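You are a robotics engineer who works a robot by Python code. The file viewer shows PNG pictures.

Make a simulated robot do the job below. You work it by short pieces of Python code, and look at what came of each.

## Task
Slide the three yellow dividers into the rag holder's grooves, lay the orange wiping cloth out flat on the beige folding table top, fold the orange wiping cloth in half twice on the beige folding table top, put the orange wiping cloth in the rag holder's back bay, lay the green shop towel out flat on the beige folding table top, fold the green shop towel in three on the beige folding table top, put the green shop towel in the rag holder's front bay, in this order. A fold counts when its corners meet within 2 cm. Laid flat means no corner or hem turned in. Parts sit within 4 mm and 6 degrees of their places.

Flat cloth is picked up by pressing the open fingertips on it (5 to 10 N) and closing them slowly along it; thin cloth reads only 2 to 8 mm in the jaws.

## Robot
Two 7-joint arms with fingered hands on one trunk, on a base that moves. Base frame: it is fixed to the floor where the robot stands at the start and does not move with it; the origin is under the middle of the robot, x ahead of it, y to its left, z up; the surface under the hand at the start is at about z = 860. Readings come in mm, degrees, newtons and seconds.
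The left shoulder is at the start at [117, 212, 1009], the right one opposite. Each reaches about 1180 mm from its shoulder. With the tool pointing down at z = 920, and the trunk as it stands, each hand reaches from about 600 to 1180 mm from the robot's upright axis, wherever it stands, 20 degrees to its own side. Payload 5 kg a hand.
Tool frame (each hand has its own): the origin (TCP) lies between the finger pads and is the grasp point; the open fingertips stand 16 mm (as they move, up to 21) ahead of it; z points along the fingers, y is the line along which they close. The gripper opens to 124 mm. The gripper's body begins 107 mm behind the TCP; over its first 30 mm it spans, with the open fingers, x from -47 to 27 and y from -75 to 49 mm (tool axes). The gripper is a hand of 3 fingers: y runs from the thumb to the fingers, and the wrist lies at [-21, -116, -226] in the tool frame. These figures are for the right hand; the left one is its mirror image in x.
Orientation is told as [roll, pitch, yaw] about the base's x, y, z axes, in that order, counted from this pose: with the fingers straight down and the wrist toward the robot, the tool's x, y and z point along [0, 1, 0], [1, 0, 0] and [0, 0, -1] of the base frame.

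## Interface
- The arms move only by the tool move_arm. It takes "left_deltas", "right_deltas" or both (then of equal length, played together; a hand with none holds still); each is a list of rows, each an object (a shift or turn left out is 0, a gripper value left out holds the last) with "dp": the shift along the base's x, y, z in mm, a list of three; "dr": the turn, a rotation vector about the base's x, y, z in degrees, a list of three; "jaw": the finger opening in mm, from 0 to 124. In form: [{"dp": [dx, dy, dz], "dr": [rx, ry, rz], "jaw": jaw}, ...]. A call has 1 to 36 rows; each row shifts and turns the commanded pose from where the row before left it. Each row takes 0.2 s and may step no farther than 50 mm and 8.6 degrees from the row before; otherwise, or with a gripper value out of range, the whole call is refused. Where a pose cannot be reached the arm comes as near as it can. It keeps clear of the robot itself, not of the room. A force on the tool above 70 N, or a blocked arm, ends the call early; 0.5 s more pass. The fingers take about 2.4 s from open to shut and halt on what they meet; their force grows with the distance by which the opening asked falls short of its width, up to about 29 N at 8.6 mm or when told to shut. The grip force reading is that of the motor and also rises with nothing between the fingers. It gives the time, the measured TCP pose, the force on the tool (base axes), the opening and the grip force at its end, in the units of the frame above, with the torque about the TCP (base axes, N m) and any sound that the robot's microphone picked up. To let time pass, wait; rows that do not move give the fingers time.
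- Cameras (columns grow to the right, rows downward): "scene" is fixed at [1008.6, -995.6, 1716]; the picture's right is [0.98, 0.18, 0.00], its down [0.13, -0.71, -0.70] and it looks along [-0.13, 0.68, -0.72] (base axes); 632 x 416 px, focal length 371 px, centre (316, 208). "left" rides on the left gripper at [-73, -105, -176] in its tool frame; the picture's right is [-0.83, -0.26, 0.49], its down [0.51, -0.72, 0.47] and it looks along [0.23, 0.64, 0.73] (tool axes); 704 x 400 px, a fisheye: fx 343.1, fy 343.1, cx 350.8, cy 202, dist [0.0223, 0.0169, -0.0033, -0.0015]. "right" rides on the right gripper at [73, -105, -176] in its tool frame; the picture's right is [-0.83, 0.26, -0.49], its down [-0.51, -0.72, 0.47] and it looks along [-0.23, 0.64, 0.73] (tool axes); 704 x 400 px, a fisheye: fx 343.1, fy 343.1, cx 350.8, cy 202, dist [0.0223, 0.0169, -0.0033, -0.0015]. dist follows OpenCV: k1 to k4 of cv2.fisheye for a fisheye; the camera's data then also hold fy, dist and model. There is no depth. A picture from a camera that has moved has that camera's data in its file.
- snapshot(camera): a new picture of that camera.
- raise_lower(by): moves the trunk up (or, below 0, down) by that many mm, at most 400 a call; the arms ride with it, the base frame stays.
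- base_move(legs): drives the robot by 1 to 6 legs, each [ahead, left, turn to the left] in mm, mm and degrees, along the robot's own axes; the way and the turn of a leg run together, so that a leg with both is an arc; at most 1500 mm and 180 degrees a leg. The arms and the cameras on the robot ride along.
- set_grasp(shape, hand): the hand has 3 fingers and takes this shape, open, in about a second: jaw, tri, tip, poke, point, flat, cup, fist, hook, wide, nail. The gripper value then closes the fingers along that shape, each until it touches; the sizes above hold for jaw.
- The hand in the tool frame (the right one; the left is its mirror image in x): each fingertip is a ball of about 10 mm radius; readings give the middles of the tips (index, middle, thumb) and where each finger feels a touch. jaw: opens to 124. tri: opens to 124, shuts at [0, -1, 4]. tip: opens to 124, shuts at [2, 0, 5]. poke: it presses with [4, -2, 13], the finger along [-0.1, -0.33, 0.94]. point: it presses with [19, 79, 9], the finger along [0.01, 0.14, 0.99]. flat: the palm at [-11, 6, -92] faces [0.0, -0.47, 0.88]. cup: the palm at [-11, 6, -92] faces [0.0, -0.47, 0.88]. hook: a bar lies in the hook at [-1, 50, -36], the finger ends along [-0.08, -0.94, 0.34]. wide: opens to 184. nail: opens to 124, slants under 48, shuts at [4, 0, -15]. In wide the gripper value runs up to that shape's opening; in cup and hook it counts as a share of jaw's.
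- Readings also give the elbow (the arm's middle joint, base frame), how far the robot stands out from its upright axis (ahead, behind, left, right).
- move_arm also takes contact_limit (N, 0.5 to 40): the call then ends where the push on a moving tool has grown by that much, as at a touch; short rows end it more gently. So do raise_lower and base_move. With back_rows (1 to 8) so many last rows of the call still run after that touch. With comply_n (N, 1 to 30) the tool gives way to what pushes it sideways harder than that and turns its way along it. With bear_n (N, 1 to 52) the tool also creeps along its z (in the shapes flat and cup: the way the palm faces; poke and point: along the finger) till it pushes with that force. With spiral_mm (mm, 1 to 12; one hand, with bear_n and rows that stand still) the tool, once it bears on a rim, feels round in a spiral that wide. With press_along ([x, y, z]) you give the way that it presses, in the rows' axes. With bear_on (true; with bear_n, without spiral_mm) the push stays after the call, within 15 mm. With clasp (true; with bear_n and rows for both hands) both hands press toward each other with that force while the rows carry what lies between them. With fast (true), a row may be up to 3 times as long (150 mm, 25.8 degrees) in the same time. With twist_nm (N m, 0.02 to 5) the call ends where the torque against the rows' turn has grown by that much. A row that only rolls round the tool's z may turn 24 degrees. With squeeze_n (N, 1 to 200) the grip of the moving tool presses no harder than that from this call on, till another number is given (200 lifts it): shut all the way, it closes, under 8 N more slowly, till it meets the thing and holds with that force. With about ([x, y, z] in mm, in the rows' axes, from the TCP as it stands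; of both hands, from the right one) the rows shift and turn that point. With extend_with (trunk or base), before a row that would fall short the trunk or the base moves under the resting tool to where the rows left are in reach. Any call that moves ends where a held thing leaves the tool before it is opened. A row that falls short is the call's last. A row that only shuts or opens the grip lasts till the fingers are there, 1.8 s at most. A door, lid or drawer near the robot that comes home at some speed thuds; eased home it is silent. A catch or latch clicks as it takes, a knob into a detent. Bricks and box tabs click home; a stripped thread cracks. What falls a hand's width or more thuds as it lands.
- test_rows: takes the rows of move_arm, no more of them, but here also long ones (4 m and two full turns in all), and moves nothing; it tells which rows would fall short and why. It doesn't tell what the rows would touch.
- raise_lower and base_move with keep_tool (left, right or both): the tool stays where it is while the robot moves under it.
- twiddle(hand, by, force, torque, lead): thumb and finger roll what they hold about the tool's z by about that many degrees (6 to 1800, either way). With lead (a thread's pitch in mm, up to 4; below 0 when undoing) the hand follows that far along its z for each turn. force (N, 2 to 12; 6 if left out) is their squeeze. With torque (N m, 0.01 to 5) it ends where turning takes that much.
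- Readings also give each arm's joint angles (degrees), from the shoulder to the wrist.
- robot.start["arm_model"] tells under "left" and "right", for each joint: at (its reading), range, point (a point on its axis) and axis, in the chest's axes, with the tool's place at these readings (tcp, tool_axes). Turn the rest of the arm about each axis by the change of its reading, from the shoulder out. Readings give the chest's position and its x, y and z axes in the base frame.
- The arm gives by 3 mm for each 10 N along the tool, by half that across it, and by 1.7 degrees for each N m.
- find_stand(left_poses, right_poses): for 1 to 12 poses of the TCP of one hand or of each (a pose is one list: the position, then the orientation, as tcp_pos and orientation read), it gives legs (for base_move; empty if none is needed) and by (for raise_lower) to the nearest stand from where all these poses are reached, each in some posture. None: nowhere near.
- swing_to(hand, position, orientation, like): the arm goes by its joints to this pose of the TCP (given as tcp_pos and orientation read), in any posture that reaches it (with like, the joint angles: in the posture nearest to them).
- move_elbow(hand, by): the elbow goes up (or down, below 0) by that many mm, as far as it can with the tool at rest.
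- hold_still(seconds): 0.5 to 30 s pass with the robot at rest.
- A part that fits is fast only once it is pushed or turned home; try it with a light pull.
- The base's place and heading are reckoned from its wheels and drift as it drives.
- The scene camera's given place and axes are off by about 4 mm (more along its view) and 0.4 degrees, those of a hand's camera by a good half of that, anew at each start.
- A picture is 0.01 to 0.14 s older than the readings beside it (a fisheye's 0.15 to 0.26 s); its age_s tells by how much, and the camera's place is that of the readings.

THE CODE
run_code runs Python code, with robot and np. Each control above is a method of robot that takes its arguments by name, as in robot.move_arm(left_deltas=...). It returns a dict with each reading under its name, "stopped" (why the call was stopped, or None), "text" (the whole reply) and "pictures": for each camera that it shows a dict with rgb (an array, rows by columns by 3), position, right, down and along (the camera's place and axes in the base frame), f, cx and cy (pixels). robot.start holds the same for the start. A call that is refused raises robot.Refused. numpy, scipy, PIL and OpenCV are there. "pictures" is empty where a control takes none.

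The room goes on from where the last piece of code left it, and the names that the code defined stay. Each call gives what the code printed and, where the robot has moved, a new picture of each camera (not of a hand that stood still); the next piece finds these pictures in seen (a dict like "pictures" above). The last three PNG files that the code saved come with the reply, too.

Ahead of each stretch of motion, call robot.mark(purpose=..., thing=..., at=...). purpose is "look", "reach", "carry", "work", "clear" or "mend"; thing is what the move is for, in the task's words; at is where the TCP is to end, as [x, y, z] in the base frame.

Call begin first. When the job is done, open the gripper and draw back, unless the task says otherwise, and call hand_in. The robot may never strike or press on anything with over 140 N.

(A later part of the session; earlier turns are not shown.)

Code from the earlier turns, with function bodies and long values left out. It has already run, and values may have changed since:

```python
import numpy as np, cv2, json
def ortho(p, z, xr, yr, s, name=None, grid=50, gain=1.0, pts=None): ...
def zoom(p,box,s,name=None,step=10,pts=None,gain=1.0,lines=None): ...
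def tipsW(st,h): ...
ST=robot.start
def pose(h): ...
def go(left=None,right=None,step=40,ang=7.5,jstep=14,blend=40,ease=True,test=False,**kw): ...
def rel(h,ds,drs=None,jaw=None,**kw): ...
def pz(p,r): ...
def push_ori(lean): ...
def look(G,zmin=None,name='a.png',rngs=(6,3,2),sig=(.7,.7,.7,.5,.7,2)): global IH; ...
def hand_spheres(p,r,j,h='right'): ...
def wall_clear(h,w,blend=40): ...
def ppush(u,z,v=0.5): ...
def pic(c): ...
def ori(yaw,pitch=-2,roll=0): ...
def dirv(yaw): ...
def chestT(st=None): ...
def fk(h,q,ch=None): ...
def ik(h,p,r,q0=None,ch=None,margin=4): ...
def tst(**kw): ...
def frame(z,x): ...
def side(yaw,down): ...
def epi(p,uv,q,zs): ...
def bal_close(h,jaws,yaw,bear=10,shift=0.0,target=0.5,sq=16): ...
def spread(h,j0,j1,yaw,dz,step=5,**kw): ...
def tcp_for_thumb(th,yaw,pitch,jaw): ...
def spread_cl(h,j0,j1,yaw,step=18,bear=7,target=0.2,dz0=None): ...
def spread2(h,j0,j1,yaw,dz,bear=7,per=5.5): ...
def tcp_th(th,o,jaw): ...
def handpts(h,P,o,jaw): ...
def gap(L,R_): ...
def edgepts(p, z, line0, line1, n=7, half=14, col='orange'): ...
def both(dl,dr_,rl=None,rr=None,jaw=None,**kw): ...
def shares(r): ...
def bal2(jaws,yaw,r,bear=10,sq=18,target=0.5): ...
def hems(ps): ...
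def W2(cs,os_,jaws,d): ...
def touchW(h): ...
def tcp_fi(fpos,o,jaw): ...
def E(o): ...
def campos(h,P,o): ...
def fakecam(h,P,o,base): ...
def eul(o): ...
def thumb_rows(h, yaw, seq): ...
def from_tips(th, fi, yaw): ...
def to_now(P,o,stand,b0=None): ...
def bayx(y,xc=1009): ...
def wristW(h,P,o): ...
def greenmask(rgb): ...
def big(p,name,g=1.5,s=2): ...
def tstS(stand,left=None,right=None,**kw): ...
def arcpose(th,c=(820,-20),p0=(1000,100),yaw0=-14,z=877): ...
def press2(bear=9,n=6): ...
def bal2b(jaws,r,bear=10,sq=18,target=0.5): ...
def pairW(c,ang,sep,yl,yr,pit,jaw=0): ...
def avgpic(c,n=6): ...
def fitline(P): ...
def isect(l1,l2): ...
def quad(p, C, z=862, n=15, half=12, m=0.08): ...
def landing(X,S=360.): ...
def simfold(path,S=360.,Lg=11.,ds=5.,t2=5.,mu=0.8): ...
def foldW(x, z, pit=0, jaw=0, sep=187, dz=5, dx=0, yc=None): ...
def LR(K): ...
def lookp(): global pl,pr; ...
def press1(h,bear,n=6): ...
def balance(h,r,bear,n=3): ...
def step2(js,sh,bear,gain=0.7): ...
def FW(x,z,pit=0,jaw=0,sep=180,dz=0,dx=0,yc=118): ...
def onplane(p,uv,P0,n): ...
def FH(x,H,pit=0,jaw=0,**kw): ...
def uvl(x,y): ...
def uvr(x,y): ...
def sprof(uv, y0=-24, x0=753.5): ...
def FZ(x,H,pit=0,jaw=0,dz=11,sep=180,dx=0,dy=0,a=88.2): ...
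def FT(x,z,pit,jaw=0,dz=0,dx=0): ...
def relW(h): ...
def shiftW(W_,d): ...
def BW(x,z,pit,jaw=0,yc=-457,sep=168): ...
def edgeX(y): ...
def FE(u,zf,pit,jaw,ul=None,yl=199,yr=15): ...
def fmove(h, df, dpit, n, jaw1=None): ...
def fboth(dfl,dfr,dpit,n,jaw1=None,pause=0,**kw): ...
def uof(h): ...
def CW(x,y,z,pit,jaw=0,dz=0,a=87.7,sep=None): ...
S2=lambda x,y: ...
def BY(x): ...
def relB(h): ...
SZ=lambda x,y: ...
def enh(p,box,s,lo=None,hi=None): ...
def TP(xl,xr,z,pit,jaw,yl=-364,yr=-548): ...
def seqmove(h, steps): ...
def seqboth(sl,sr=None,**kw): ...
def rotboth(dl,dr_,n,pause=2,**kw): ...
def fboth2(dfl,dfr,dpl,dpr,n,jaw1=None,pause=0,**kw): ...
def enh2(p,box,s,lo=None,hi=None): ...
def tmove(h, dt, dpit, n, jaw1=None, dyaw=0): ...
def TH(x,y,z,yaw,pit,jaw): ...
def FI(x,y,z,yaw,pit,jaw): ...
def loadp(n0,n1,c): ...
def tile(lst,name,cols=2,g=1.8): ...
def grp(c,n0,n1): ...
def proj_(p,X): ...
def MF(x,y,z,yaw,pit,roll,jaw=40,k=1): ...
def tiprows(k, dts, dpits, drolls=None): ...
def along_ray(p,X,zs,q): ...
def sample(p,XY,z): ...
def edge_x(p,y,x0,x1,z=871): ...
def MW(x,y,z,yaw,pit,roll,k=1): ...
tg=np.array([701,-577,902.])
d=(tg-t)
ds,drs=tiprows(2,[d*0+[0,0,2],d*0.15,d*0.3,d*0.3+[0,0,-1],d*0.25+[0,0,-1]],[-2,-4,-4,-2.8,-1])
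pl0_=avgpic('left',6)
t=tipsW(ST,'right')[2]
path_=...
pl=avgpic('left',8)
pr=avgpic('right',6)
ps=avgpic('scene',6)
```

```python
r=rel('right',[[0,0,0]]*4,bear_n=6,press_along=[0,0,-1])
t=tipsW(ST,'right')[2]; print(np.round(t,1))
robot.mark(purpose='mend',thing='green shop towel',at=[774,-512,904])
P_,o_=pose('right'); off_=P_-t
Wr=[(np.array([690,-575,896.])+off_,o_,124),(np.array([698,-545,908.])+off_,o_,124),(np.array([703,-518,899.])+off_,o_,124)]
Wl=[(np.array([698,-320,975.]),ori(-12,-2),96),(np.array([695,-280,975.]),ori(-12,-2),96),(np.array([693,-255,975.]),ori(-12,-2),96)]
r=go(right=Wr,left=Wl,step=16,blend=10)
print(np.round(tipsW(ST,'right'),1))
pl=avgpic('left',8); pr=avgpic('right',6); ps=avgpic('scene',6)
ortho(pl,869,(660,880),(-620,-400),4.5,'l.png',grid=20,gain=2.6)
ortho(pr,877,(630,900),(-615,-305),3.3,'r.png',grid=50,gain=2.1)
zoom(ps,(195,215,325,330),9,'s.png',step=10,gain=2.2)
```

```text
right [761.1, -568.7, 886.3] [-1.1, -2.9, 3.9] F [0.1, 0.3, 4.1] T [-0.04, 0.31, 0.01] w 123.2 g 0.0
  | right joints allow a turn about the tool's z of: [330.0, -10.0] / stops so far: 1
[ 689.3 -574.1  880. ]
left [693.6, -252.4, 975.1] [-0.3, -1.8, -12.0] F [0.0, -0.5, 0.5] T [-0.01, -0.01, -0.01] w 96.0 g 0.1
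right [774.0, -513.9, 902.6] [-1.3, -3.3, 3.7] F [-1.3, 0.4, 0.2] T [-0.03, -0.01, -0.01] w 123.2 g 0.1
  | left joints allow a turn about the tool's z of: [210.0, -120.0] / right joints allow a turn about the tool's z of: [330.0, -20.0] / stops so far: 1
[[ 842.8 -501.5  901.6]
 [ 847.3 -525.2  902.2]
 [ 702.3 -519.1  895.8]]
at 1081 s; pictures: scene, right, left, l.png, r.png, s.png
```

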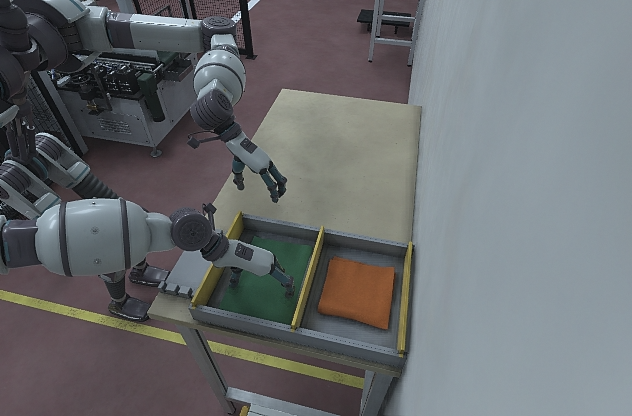

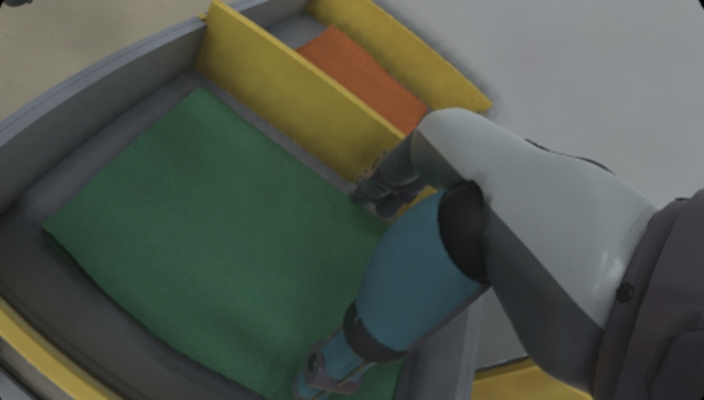

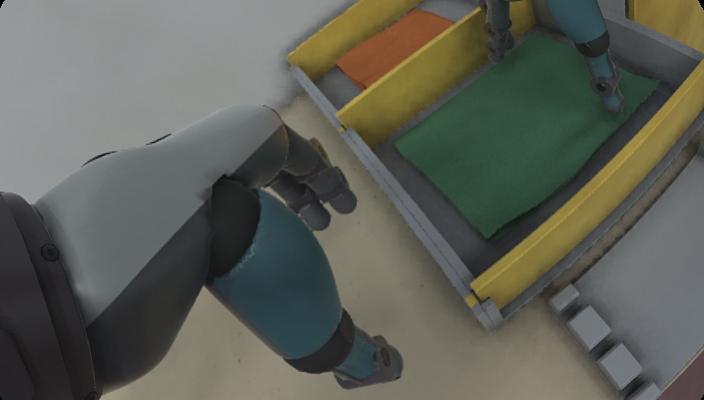

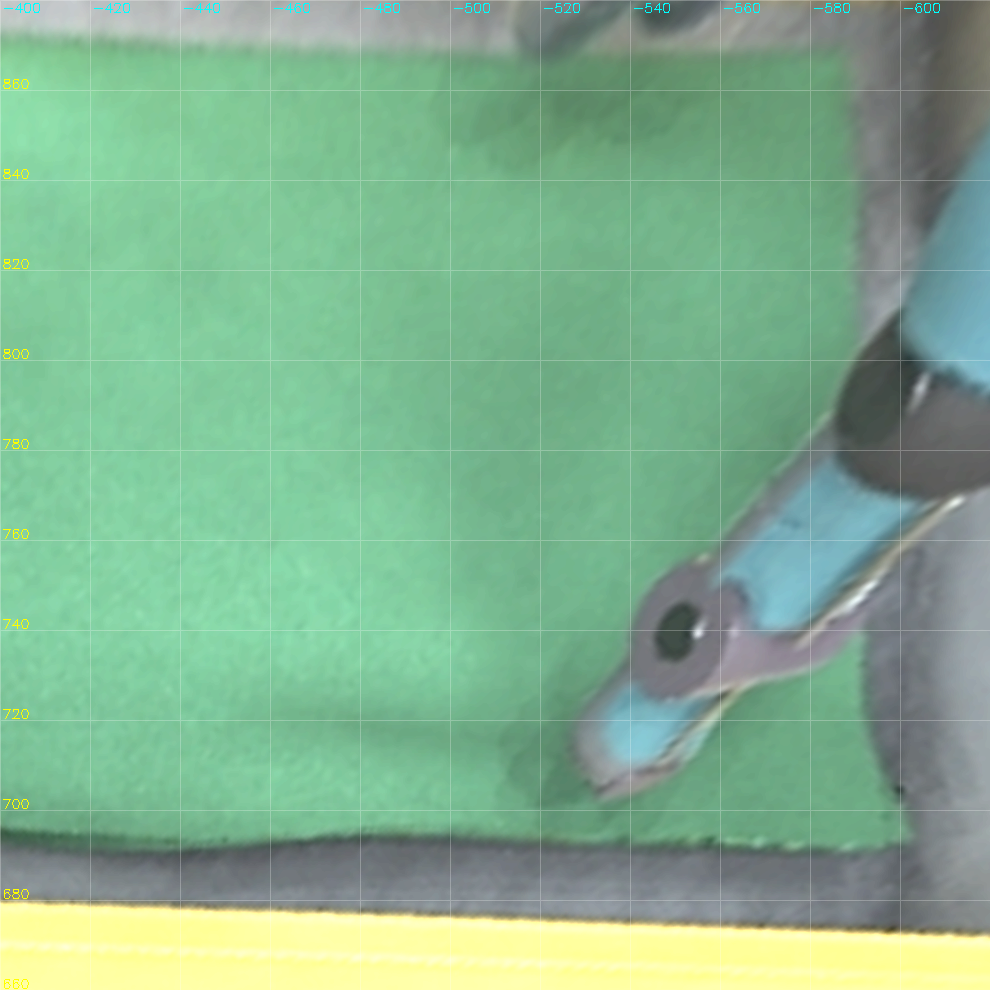

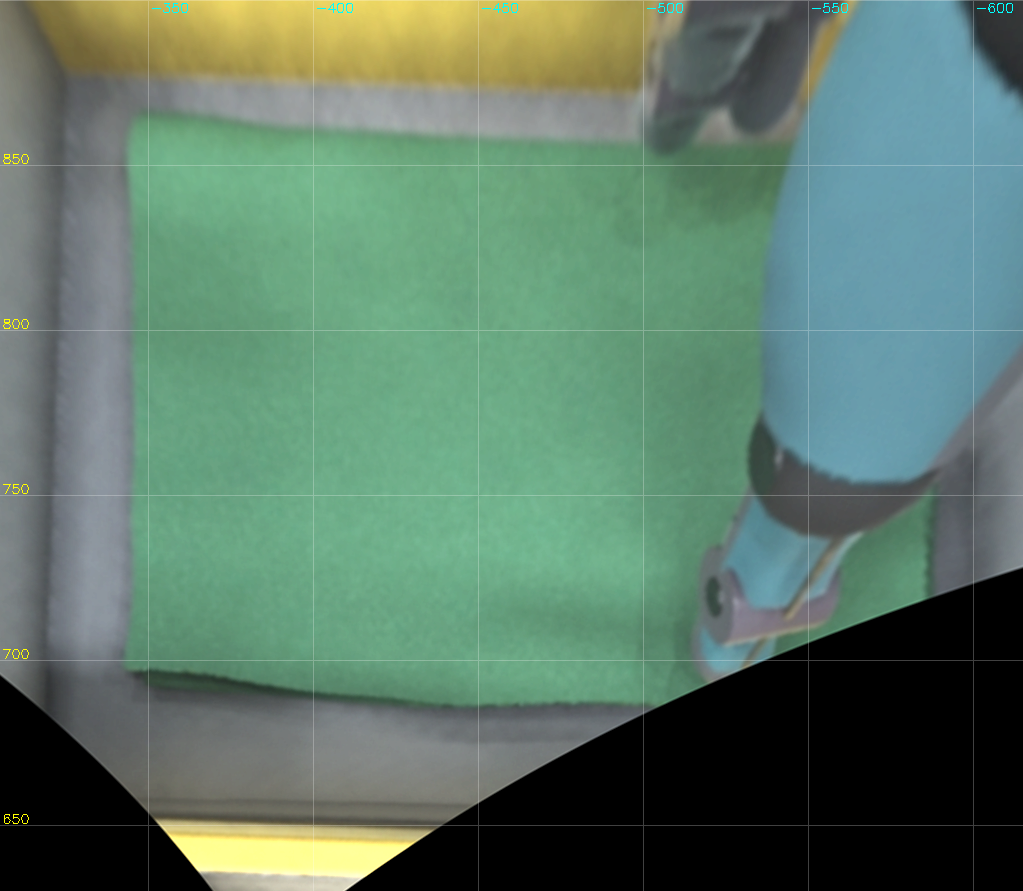

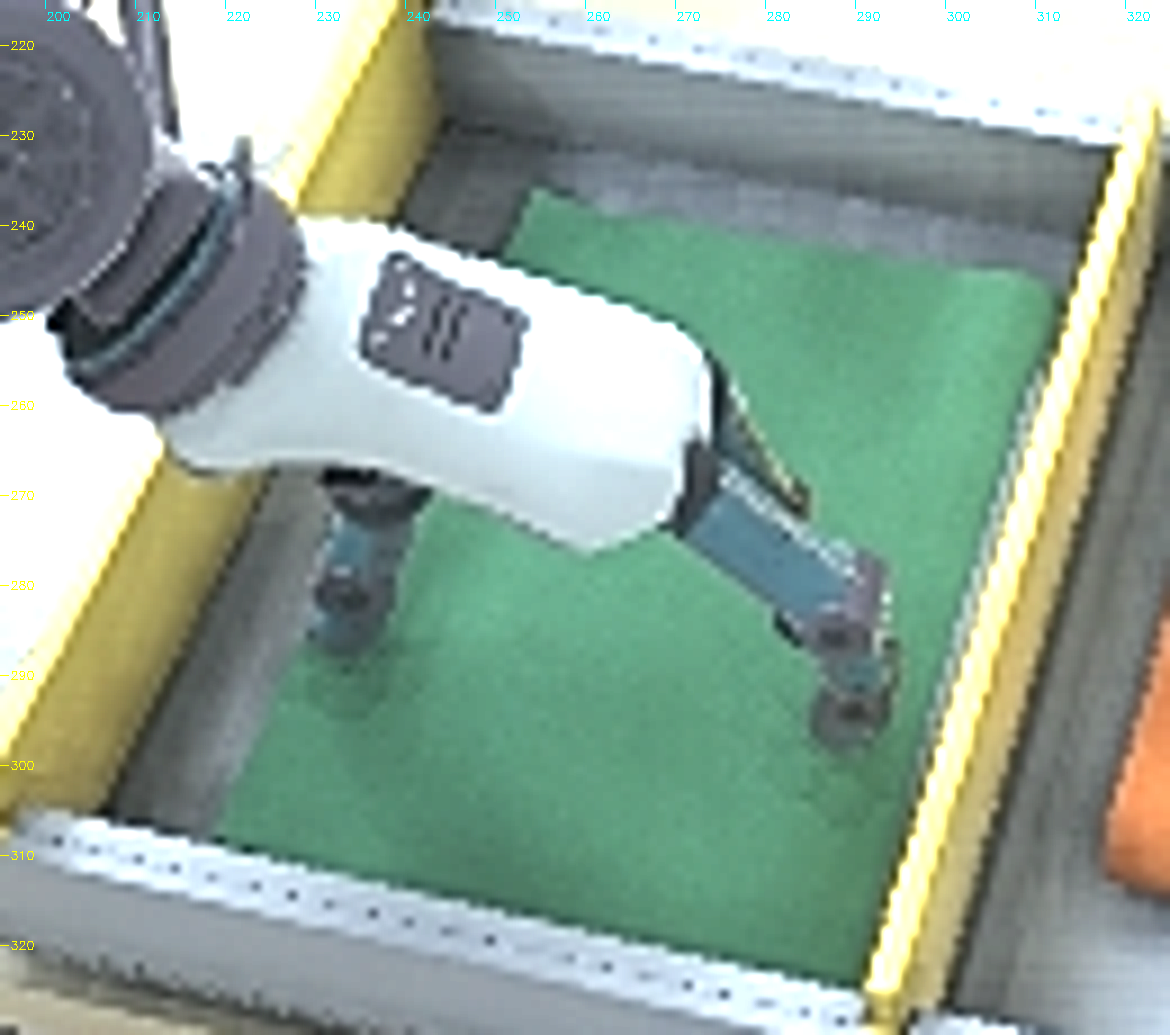

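```python
robot.mark(purpose='mend',thing='green shop towel',at=[755,-513,887])
t=tipsW(ST,'right')[2]
path_=np.array([t,[701,-519,890.5],[698.5,-519,887],[695.5,-519,885],[692,-519,884],[688.5,-519,883],[685.5,-519,882],[684,-519,880.8],[683.5,-519,879.5]])
r=rel('right',np.diff(path_,axis=0),contact_limit=4)
r=rel('right',[[0,0,0]]*3,bear_n=6,press_along=[0,0,-1])
print(np.round(tipsW(ST,'right'),1))
robot.mark(purpose='clear',thing='green shop towel',at=[790,-715,972])
p0_,o0_=pose('right')
r=go(right=[(p0_+[0,0,14],o0_,124),(p0_+[8,-8,76],ori(3,-2,0),124),(np.array([790,-715,972.]),ori(-2,3,3),100)],step=28,blend=24)
pr=avgpic('right',10); ps=avgpic('scene',10); pl=avgpic('left',8)
print(pr['position'])
ortho(pr,871,(650,890),(-615,-500),5.2,'r.png',grid=20,gain=2.3)
ortho(pl,869,(660,890),(-620,-320),4,'l.png',grid=20,gain=2.5)
zoom(ps,(195,215,325,330),9,'s.png',step=10,gain=2.2)
```

```text
right [756.1, -513.7, 886.9] [-1.3, -3.3, 3.7] F [0.3, -0.1, 1.6] T [-0.02, 0.07, -0.01] w 123.2 g 0.1
  | right joints allow a turn about the tool's z of: [330.0, -20.0] / stops so far: 1
right [756.4, -513.8, 884.9] [-1.3, -3.0, 3.8] F [0.0, -0.7, 5.1] T [-0.03, 0.31, 0.02] w 123.2 g 0.0
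  | right joints allow a turn about the tool's z of: [330.0, -20.0] / stops so far: 1
[[ 825.2 -501.3  883.6]
 [ 829.7 -525.   884.2]
 [ 684.6 -519.1  878.4]]
right [790.6, -714.6, 969.9] [2.8, 2.4, -1.7] F [-0.3, 0.6, 0.5] T [-0.01, 0.01, 0.02] w 105.1 g 2.8
  | right joints allow a turn about the tool's z of: [130.0, 0.0] / stops so far: 1
[ 695.5 -647.3 1154.8]
at 1087 s; pictures: scene, right, r.png, l.png, s.png
```

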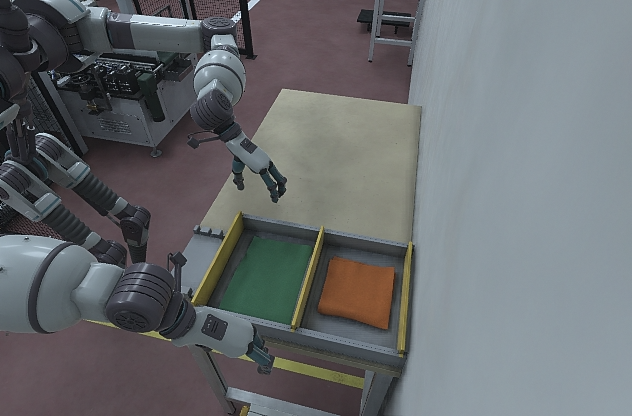

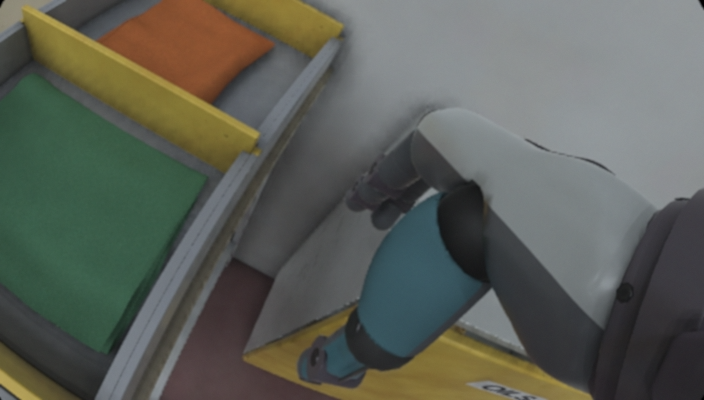

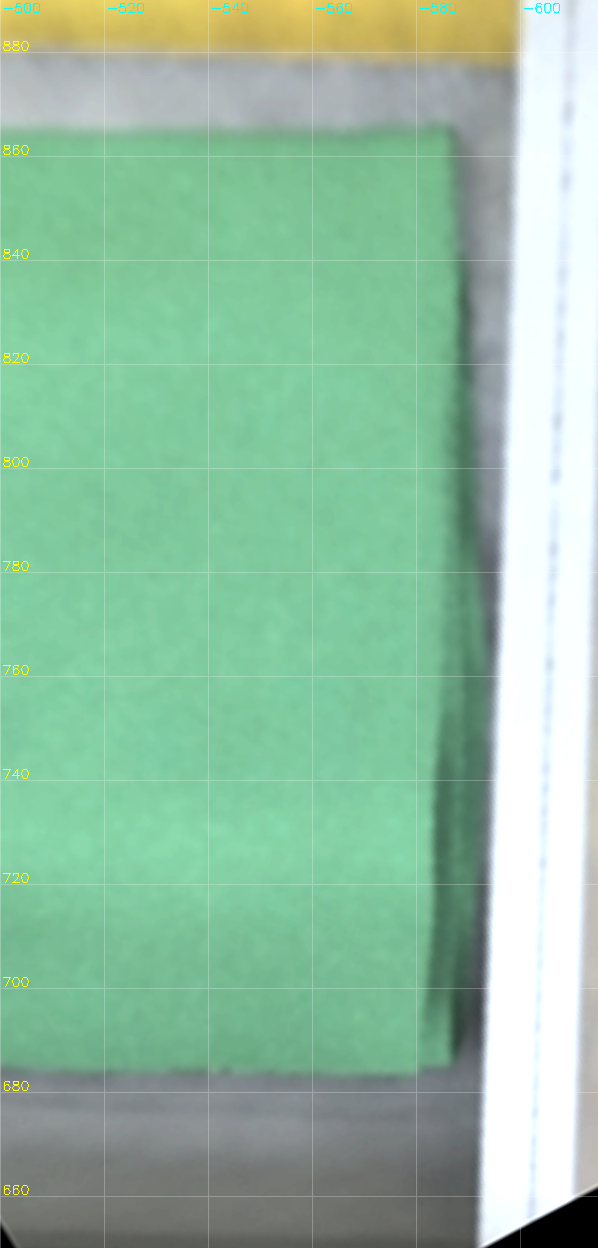

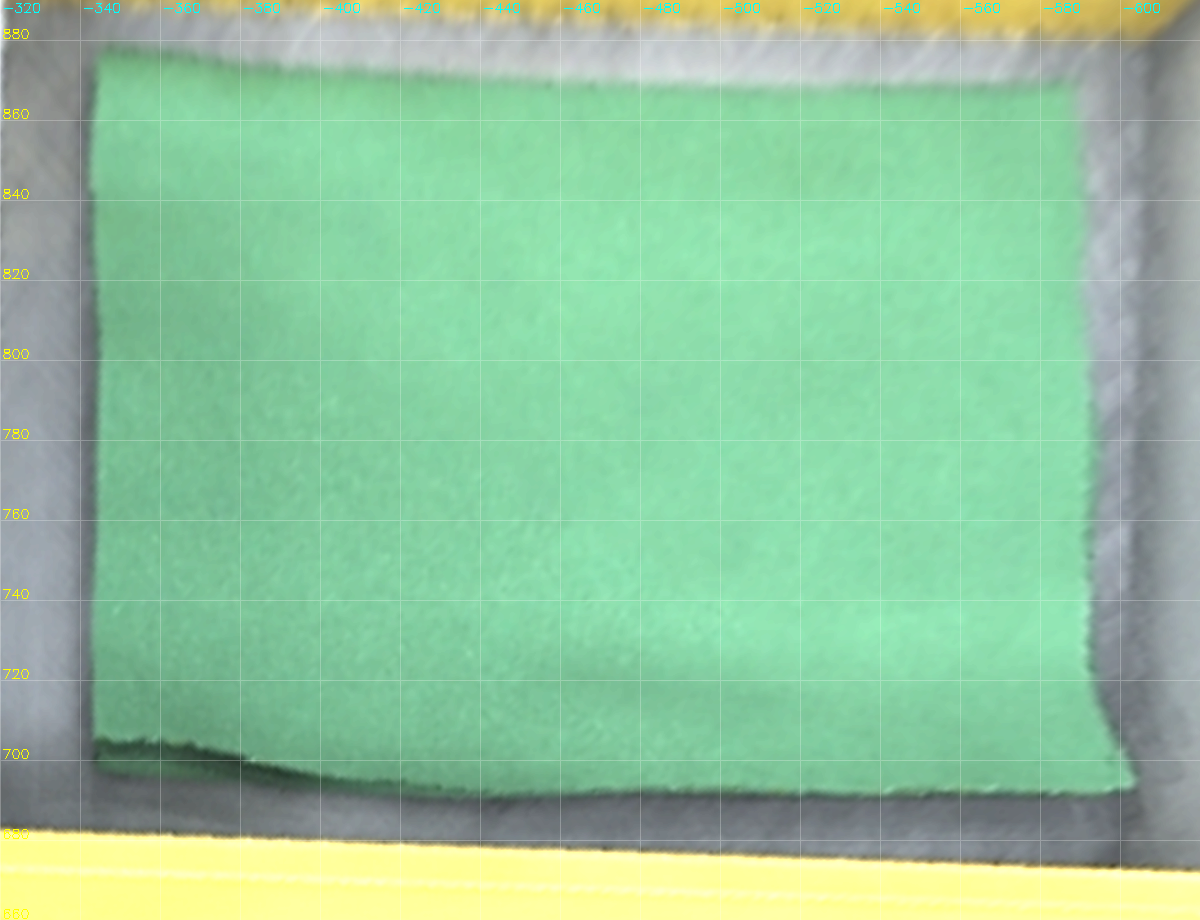

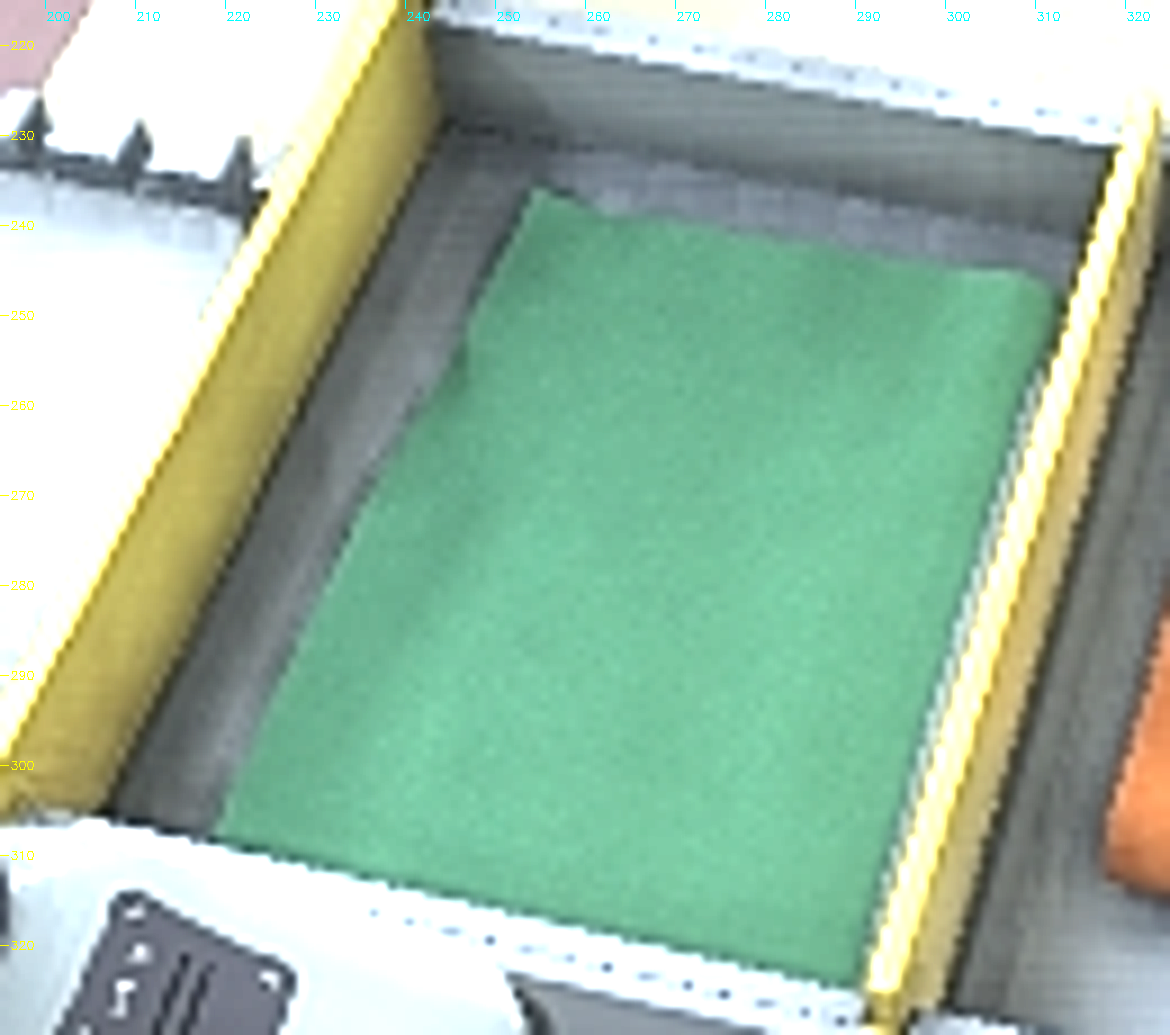

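```python
pr=avgpic('right',24); prS=pr
ortho(pr,869.5,(790,875),(-605,-570),14,'r.png',grid=10,gain=2.5)
ortho(pr,869.5,(675,800),(-605,-570),10,'a.png',grid=10,gain=3.2)
xs=np.arange(790,872,2.)
for x in xs[::2]:
    ys=np.arange(-580,-597,-0.25); c=sample(pr,np.c_[np.full(len(ys),x),ys],869.5); g=(c[:,1]-c[:,0])/c.sum(1)
    g0=g[:8].mean(); g1=g[-8:].mean(); i=np.argmax(g<(g0+g1)/2); print(x,ys[i],np.round(c[::6,1]).astype(int))
```

```text
790.0 -591.5 [89 87 85 81 71 60 50 51 54 59 65 89]
794.0 -591.25 [89 89 86 82 73 61 51 51 58 63 65 86]
798.0 -591.25 [88 87 84 80 71 60 53 55 58 63 65 84]
802.0 -591.0 [90 87 84 80 72 61 52 53 58 64 66 83]
806.0 -591.0 [88 86 84 78 70 61 52 53 58 63 66 80]
810.0 -590.75 [86 85 84 80 70 61 54 56 63 69 72 83]
814.0 -590.5 [87 86 85 82 75 62 57 60 66 70 71 78]
818.0 -590.5 [87 86 84 83 77 64 53 54 63 69 71 76]
822.0 -590.0 [88 86 85 81 76 66 52 55 61 66 69 75]
826.0 -589.75 [87 85 85 84 79 64 50 57 69 73 74 78]
830.0 -589.75 [86 85 84 82 80 68 49 53 66 73 74 77]
834.0 -589.5 [86 85 86 86 81 66 50 58 66 69 72 73]
838.0 -589.5 [86 85 84 83 79 67 54 56 62 66 68 71]
842.0 -588.5 [86 85 84 83 77 66 57 58 63 70 73 76]
846.0 -588.25 [86 85 84 81 77 66 58 59 64 69 73 74]
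850.0 -588.0 [86 84 83 82 76 65 59 60 65 69 71 70]
854.0 -588.0 [85 83 83 81 74 65 59 59 63 67 67 68]
858.0 -587.75 [85 84 84 81 73 62 57 59 63 66 69 70]
862.0 -587.5 [82 82 81 79 71 60 59 62 68 72 72 73]
866.0 -587.25 [74 73 71 71 65 64 67 66 67 67 69 70]
870.0 -587.0 [73 73 74 76 74 72 71 70 69 68 68 68]
at 1087 s; pictures: r.png, a.png
```

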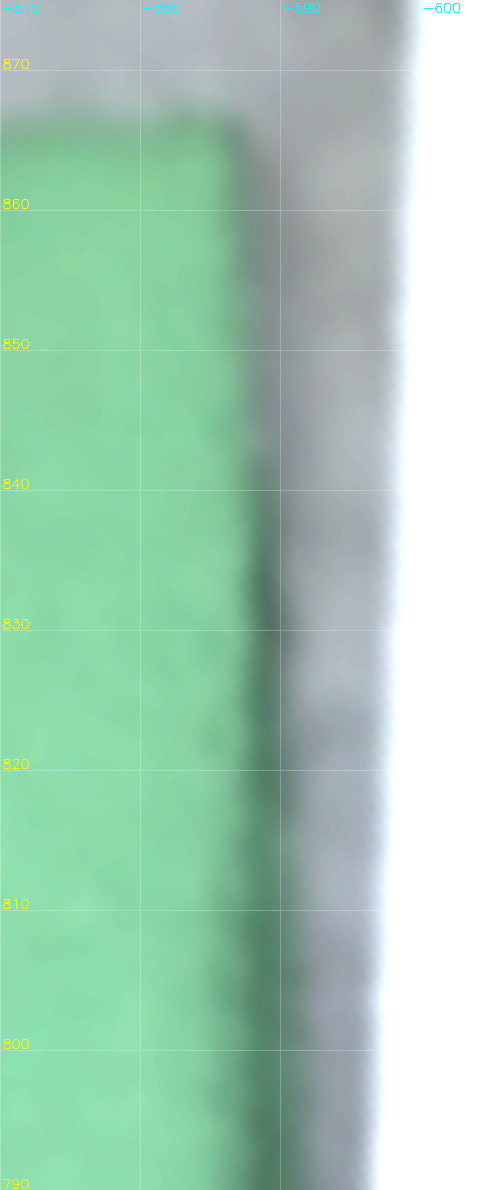

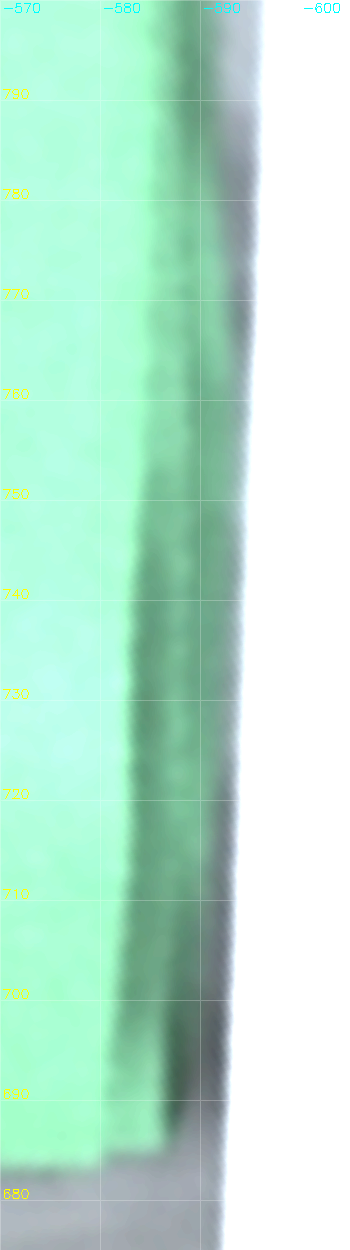

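```python
pl_ref=avgpic('left',10)
def apexR(p): return np.round([edge_x(p,y,885,850,869) for y in (-380,-450,-520,-560,-575)],1), np.round([edge_x(p,y,672,705,869) for y in (-450,-520,-560,-590)],1)
print(apexR(pl_ref))
robot.mark(purpose='mend',thing='green shop towel',at=[768,-573,904])
r=go(right=[TH(722,-640,975,1,0,100),TH(712,-578,950,4,-4,100),TH(709,-578,897,4,-4,100)],step=28,blend=22)
t=tipsW(ST,'right'); print(np.round(t,1)); t=t[2]
path_=np.array([t,[707,-578,890],[704.5,-578,886],[701.5,-578,884.2],[698,-578,883.4],[694.5,-578,882.9],[691,-578,882.4],[687.5,-578,882],[684,-578,881.6],[682,-578,881.3]])
r=rel('right',np.diff(path_,axis=0),contact_limit=4)
print(np.round(tipsW(ST,'right'),1))
pl=avgpic('left',10); pr=avgpic('right',6)
print(apexR(pl))
ortho(pl,869,(660,890),(-620,-320),4,'l.png',grid=20,gain=2.5)
ortho(pr,877,(630,900),(-615,-305),3.3,'r.png',grid=50,gain=2.1)
```

```text
(array([873.2, 870.2, 868.5, 869.5, 869.8]), array([689.8, 690.5, 691. , 691.2]))
right [769.0, -574.8, 905.4] [0.2, -3.9, 3.5] F [-0.2, 0.0, -0.4] T [-0.01, 0.02, -0.02] w 100.1 g 0.0
  | right joints allow a turn about the tool's z of: [330.0, -10.0] / stops so far: 1
[[ 827.4 -563.8  904.9]
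 [ 830.5 -585.5  904.5]
 [ 708.9 -579.   897.4]]
right [742.2, -573.7, 890.3] [0.2, -3.9, 3.5] F [0.3, 0.6, 0.4] T [0.0, 0.0, -0.01] w 100.1 g 0.0
  | right joints allow a turn about the tool's z of: [330.0, -10.0] / stops so far: 1
[[ 800.6 -562.7  889.8]
 [ 803.7 -584.4  889.4]
 [ 682.1 -577.9  882.3]]
(array([874. , 870.2, 868.8, 869.8, 870. ]), array([689. , 688. , 685. , 679.8]))
at 1092 s; pictures: scene, right, l.png, r.png
```

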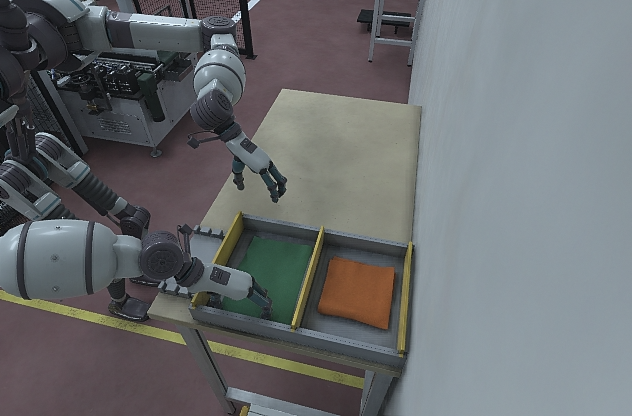

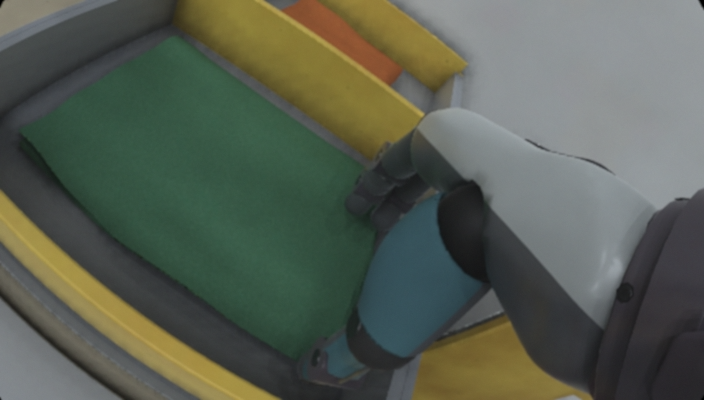

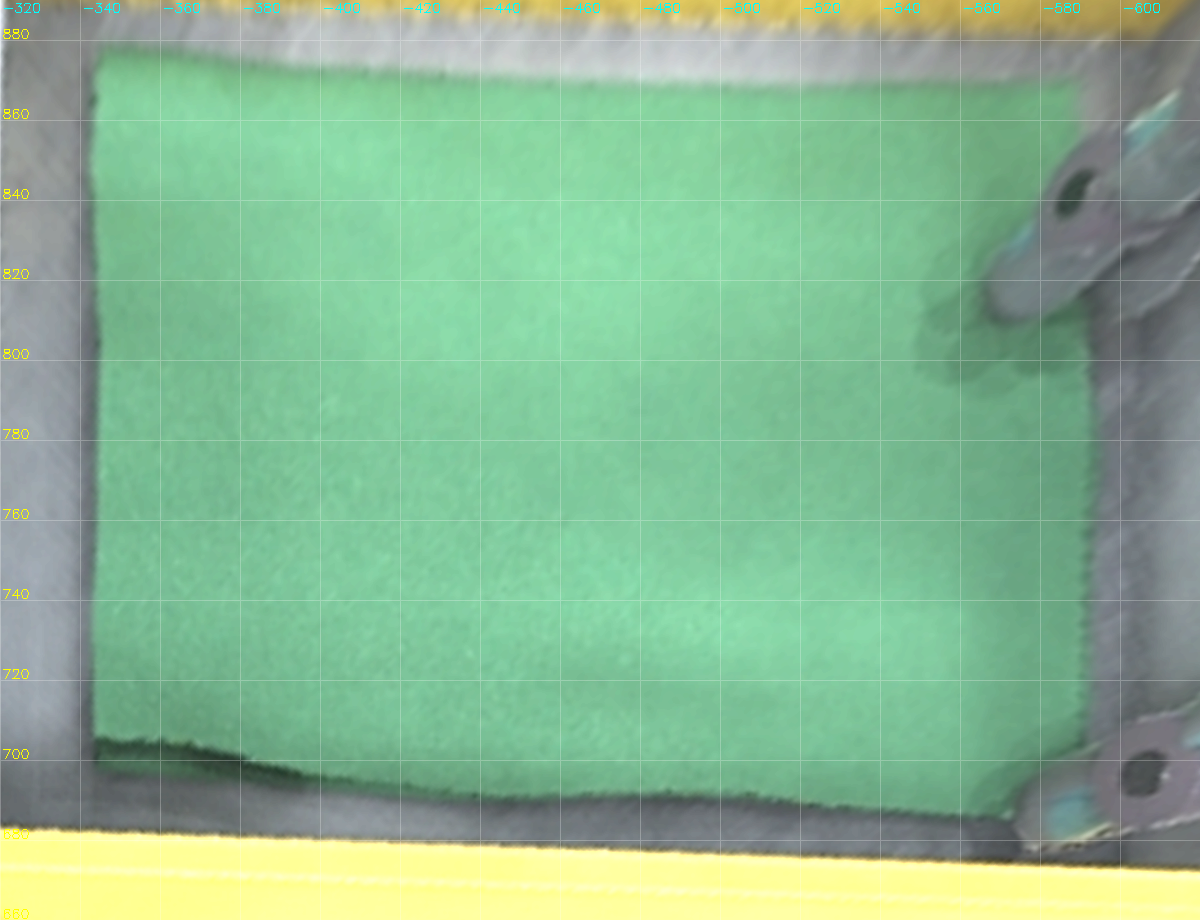

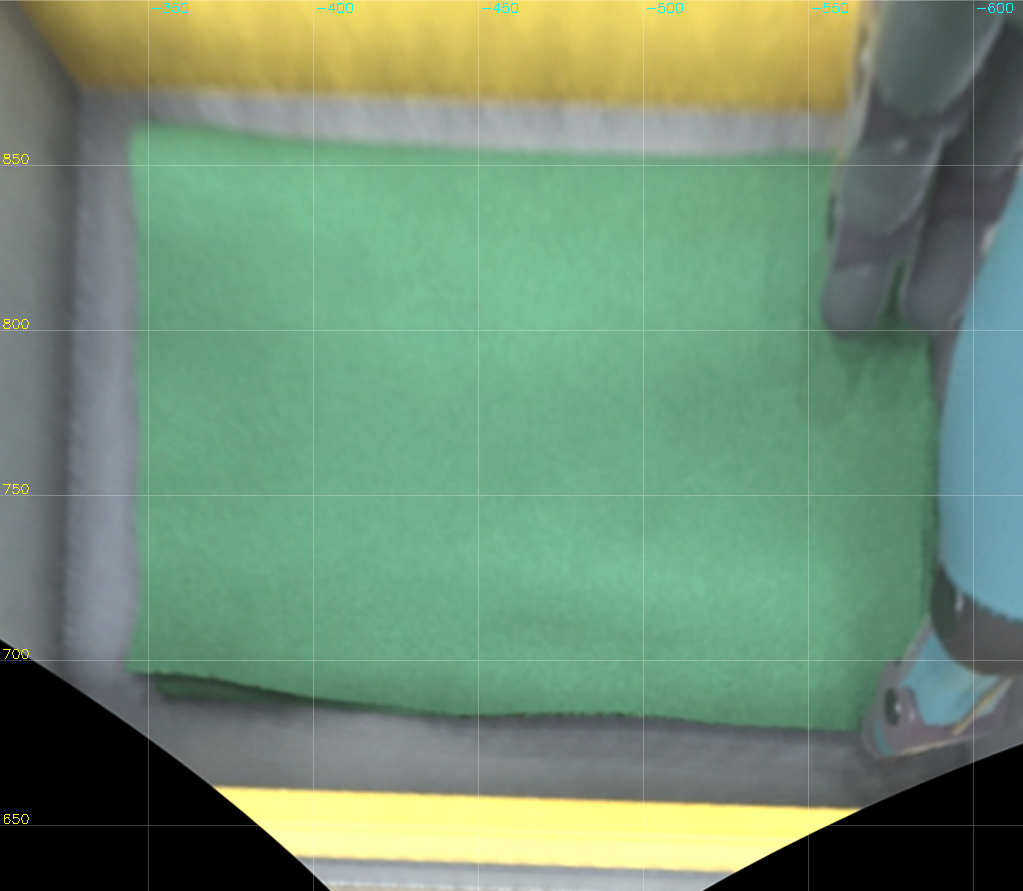

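```python
robot.mark(purpose='mend',thing='green shop towel',at=[752,-574,889])
t=tipsW(ST,'right')[2]
path_=np.array([t,[682.5,-578,892],[688,-578,899],[697,-578,898],[701,-578,890],[701,-578,884.5],[701,-578,882.3]])
r=rel('right',np.diff(path_,axis=0))
print(np.round(tipsW(ST,'right')[2],1))
r=rel('right',[[0,0,0],[0,0,0],[0,0,0],[-1,0,0],[-1.5,0,0],[-1.5,0,0],[-1.5,0,0],[-1.5,0,0],[-1,0,0]],bear_n=1,press_along=[0,0,-1])
print(np.round(tipsW(ST,'right'),1))
pl=avgpic('left',10); pr=avgpic('right',6)
print(apexR(pl))
ortho(pl,869,(660,890),(-620,-320),4,'l.png',grid=20,gain=2.5)
ortho(pr,877,(630,900),(-615,-305),3.3,'r.png',grid=50,gain=2.1)
```

```text
right [758.9, -573.3, 889.7] [0.2, -3.8, 3.5] F [-1.0, -0.6, 1.3] T [-0.01, 0.08, 0.01] w 100.1 g 0.1
  | right joints allow a turn about the tool's z of: [330.0, -10.0] / stops so far: 1
[ 698.8 -577.5  881.8]
right [752.4, -571.9, 890.2] [0.2, -3.8, 3.5] F [0.3, 0.8, 1.1] T [-0.01, 0.04, 0.0] w 100.0 g 0.0
  | right joints allow a turn about the tool's z of: [330.0, -10.0] / stops so far: 1
[[ 810.8 -560.9  889.6]
 [ 813.9 -582.6  889.2]
 [ 691.8 -574.7  882.4]]
(array([873.8, 867.5, 864. , 864.5, 863.5]), array([686. , 680.8, 678.2, 675. ]))
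at 1096 s; pictures: scene, right, l.png, r.png
```

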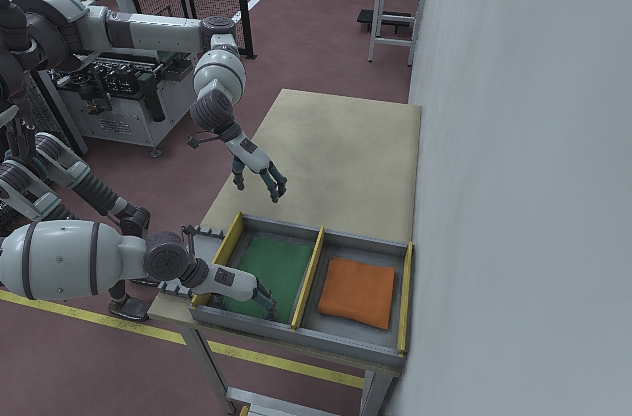

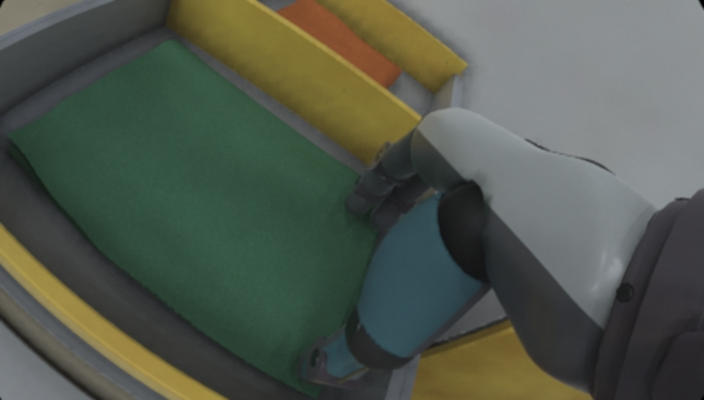

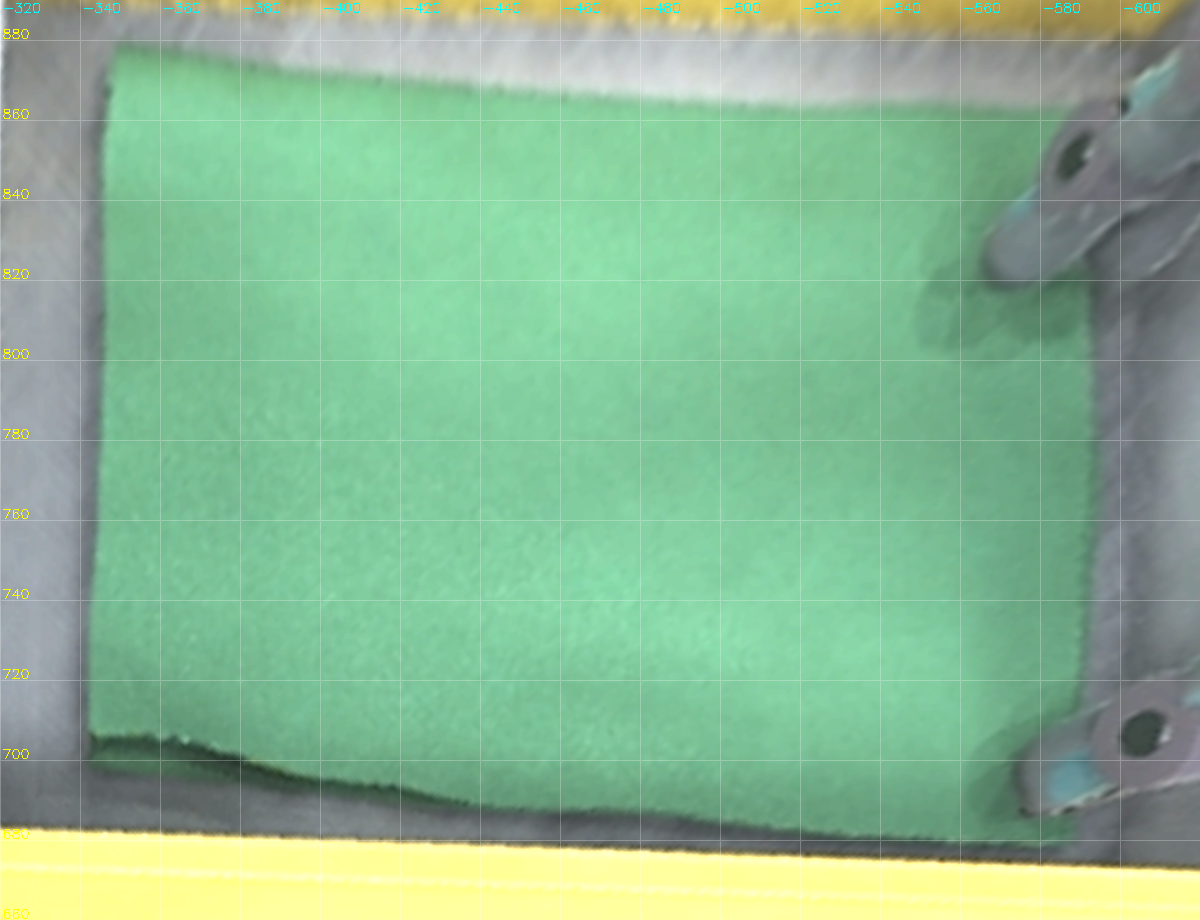

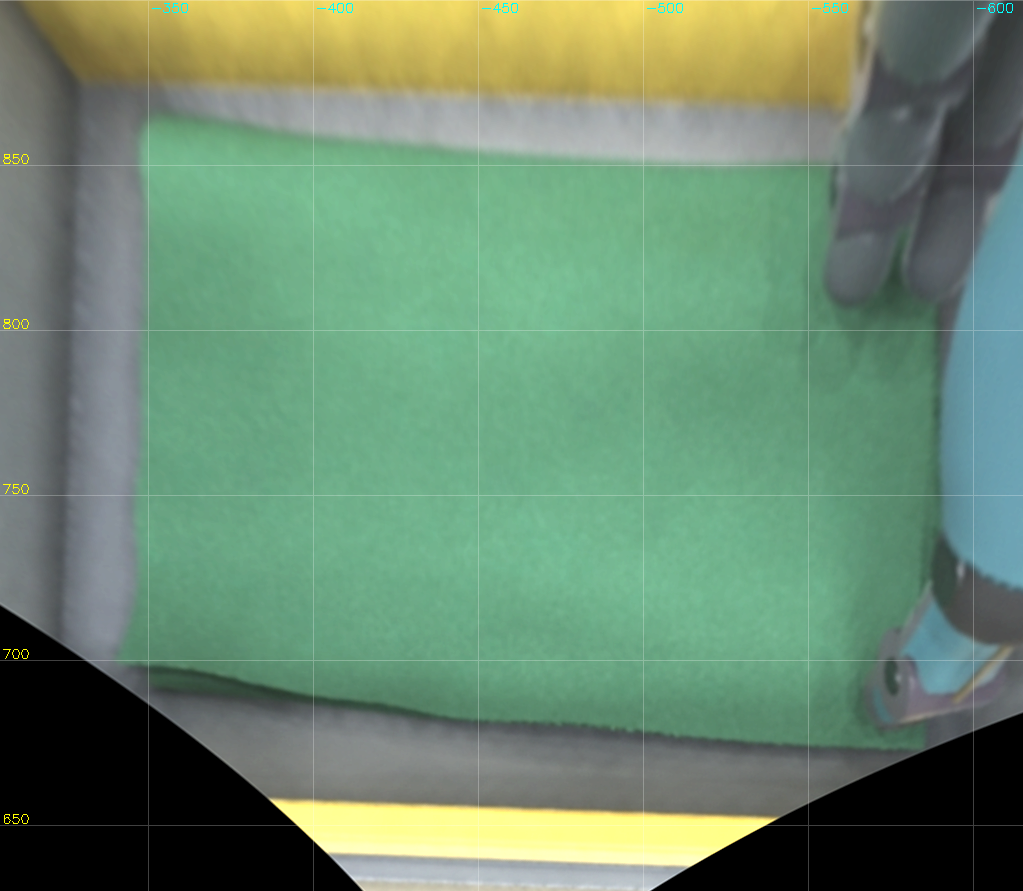

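```python
r=rel('right',[[-1,0,0],[-2,0.1,0],[-2,0.1,0],[-2,0.1,0],[-2,0.1,0],[-2,0.1,0],[-1.5,0.1,0],[-0.5,0,0]],bear_n=1,press_along=[0,0,-1])
print(np.round(tipsW(ST,'right'),1))
robot.mark(purpose='look',thing='green shop towel',at=[790,-712,972])
p0_,o0_=pose('right')
r=go(right=[(p0_+[1,0,14],o0_,100),(p0_+[14,-5,76],ori(3,-2,0),100),(np.array([790,-712,972.]),ori(-2,4,4),40)],step=28,blend=24)
pr=avgpic('right',16); ps=avgpic('scene',10); pl=avgpic('left',8)
print(pr['position']); print(apexR(pl))
ortho(pr,869.5,(640,880),(-615,-500),5.2,'r.png',grid=20,gain=2.3)
zoom(ps,(195,215,325,330),9,'s.png',step=10,gain=2.2)
```

```text
right [739.1, -572.2, 889.4] [0.2, -3.8, 3.5] F [0.1, 0.3, 2.9] T [0.0, 0.11, 0.01] w 100.9 g 0.1
  | right joints allow a turn about the tool's z of: [330.0, -10.0] / stops so far: 1
[[ 797.5 -561.2  888.8]
 [ 800.6 -582.9  888.4]
 [ 678.5 -576.3  881.6]]
right [790.4, -712.6, 973.6] [4.2, 3.8, -1.6] F [0.3, 0.1, 0.1] T [0.03, 0.0, 0.0] w 44.4 g 2.1
  | right joints allow a turn about the tool's z of: [130.0, 0.0] / stops so far: 1
[ 700.4 -650.4 1163.1]
(array([874.2, 863.5, 856.8, 856.2, 856.5]), array([680.8, 676.8, 675.2, 674.5]))
at 1100 s; pictures: scene, right, r.png, s.png
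```

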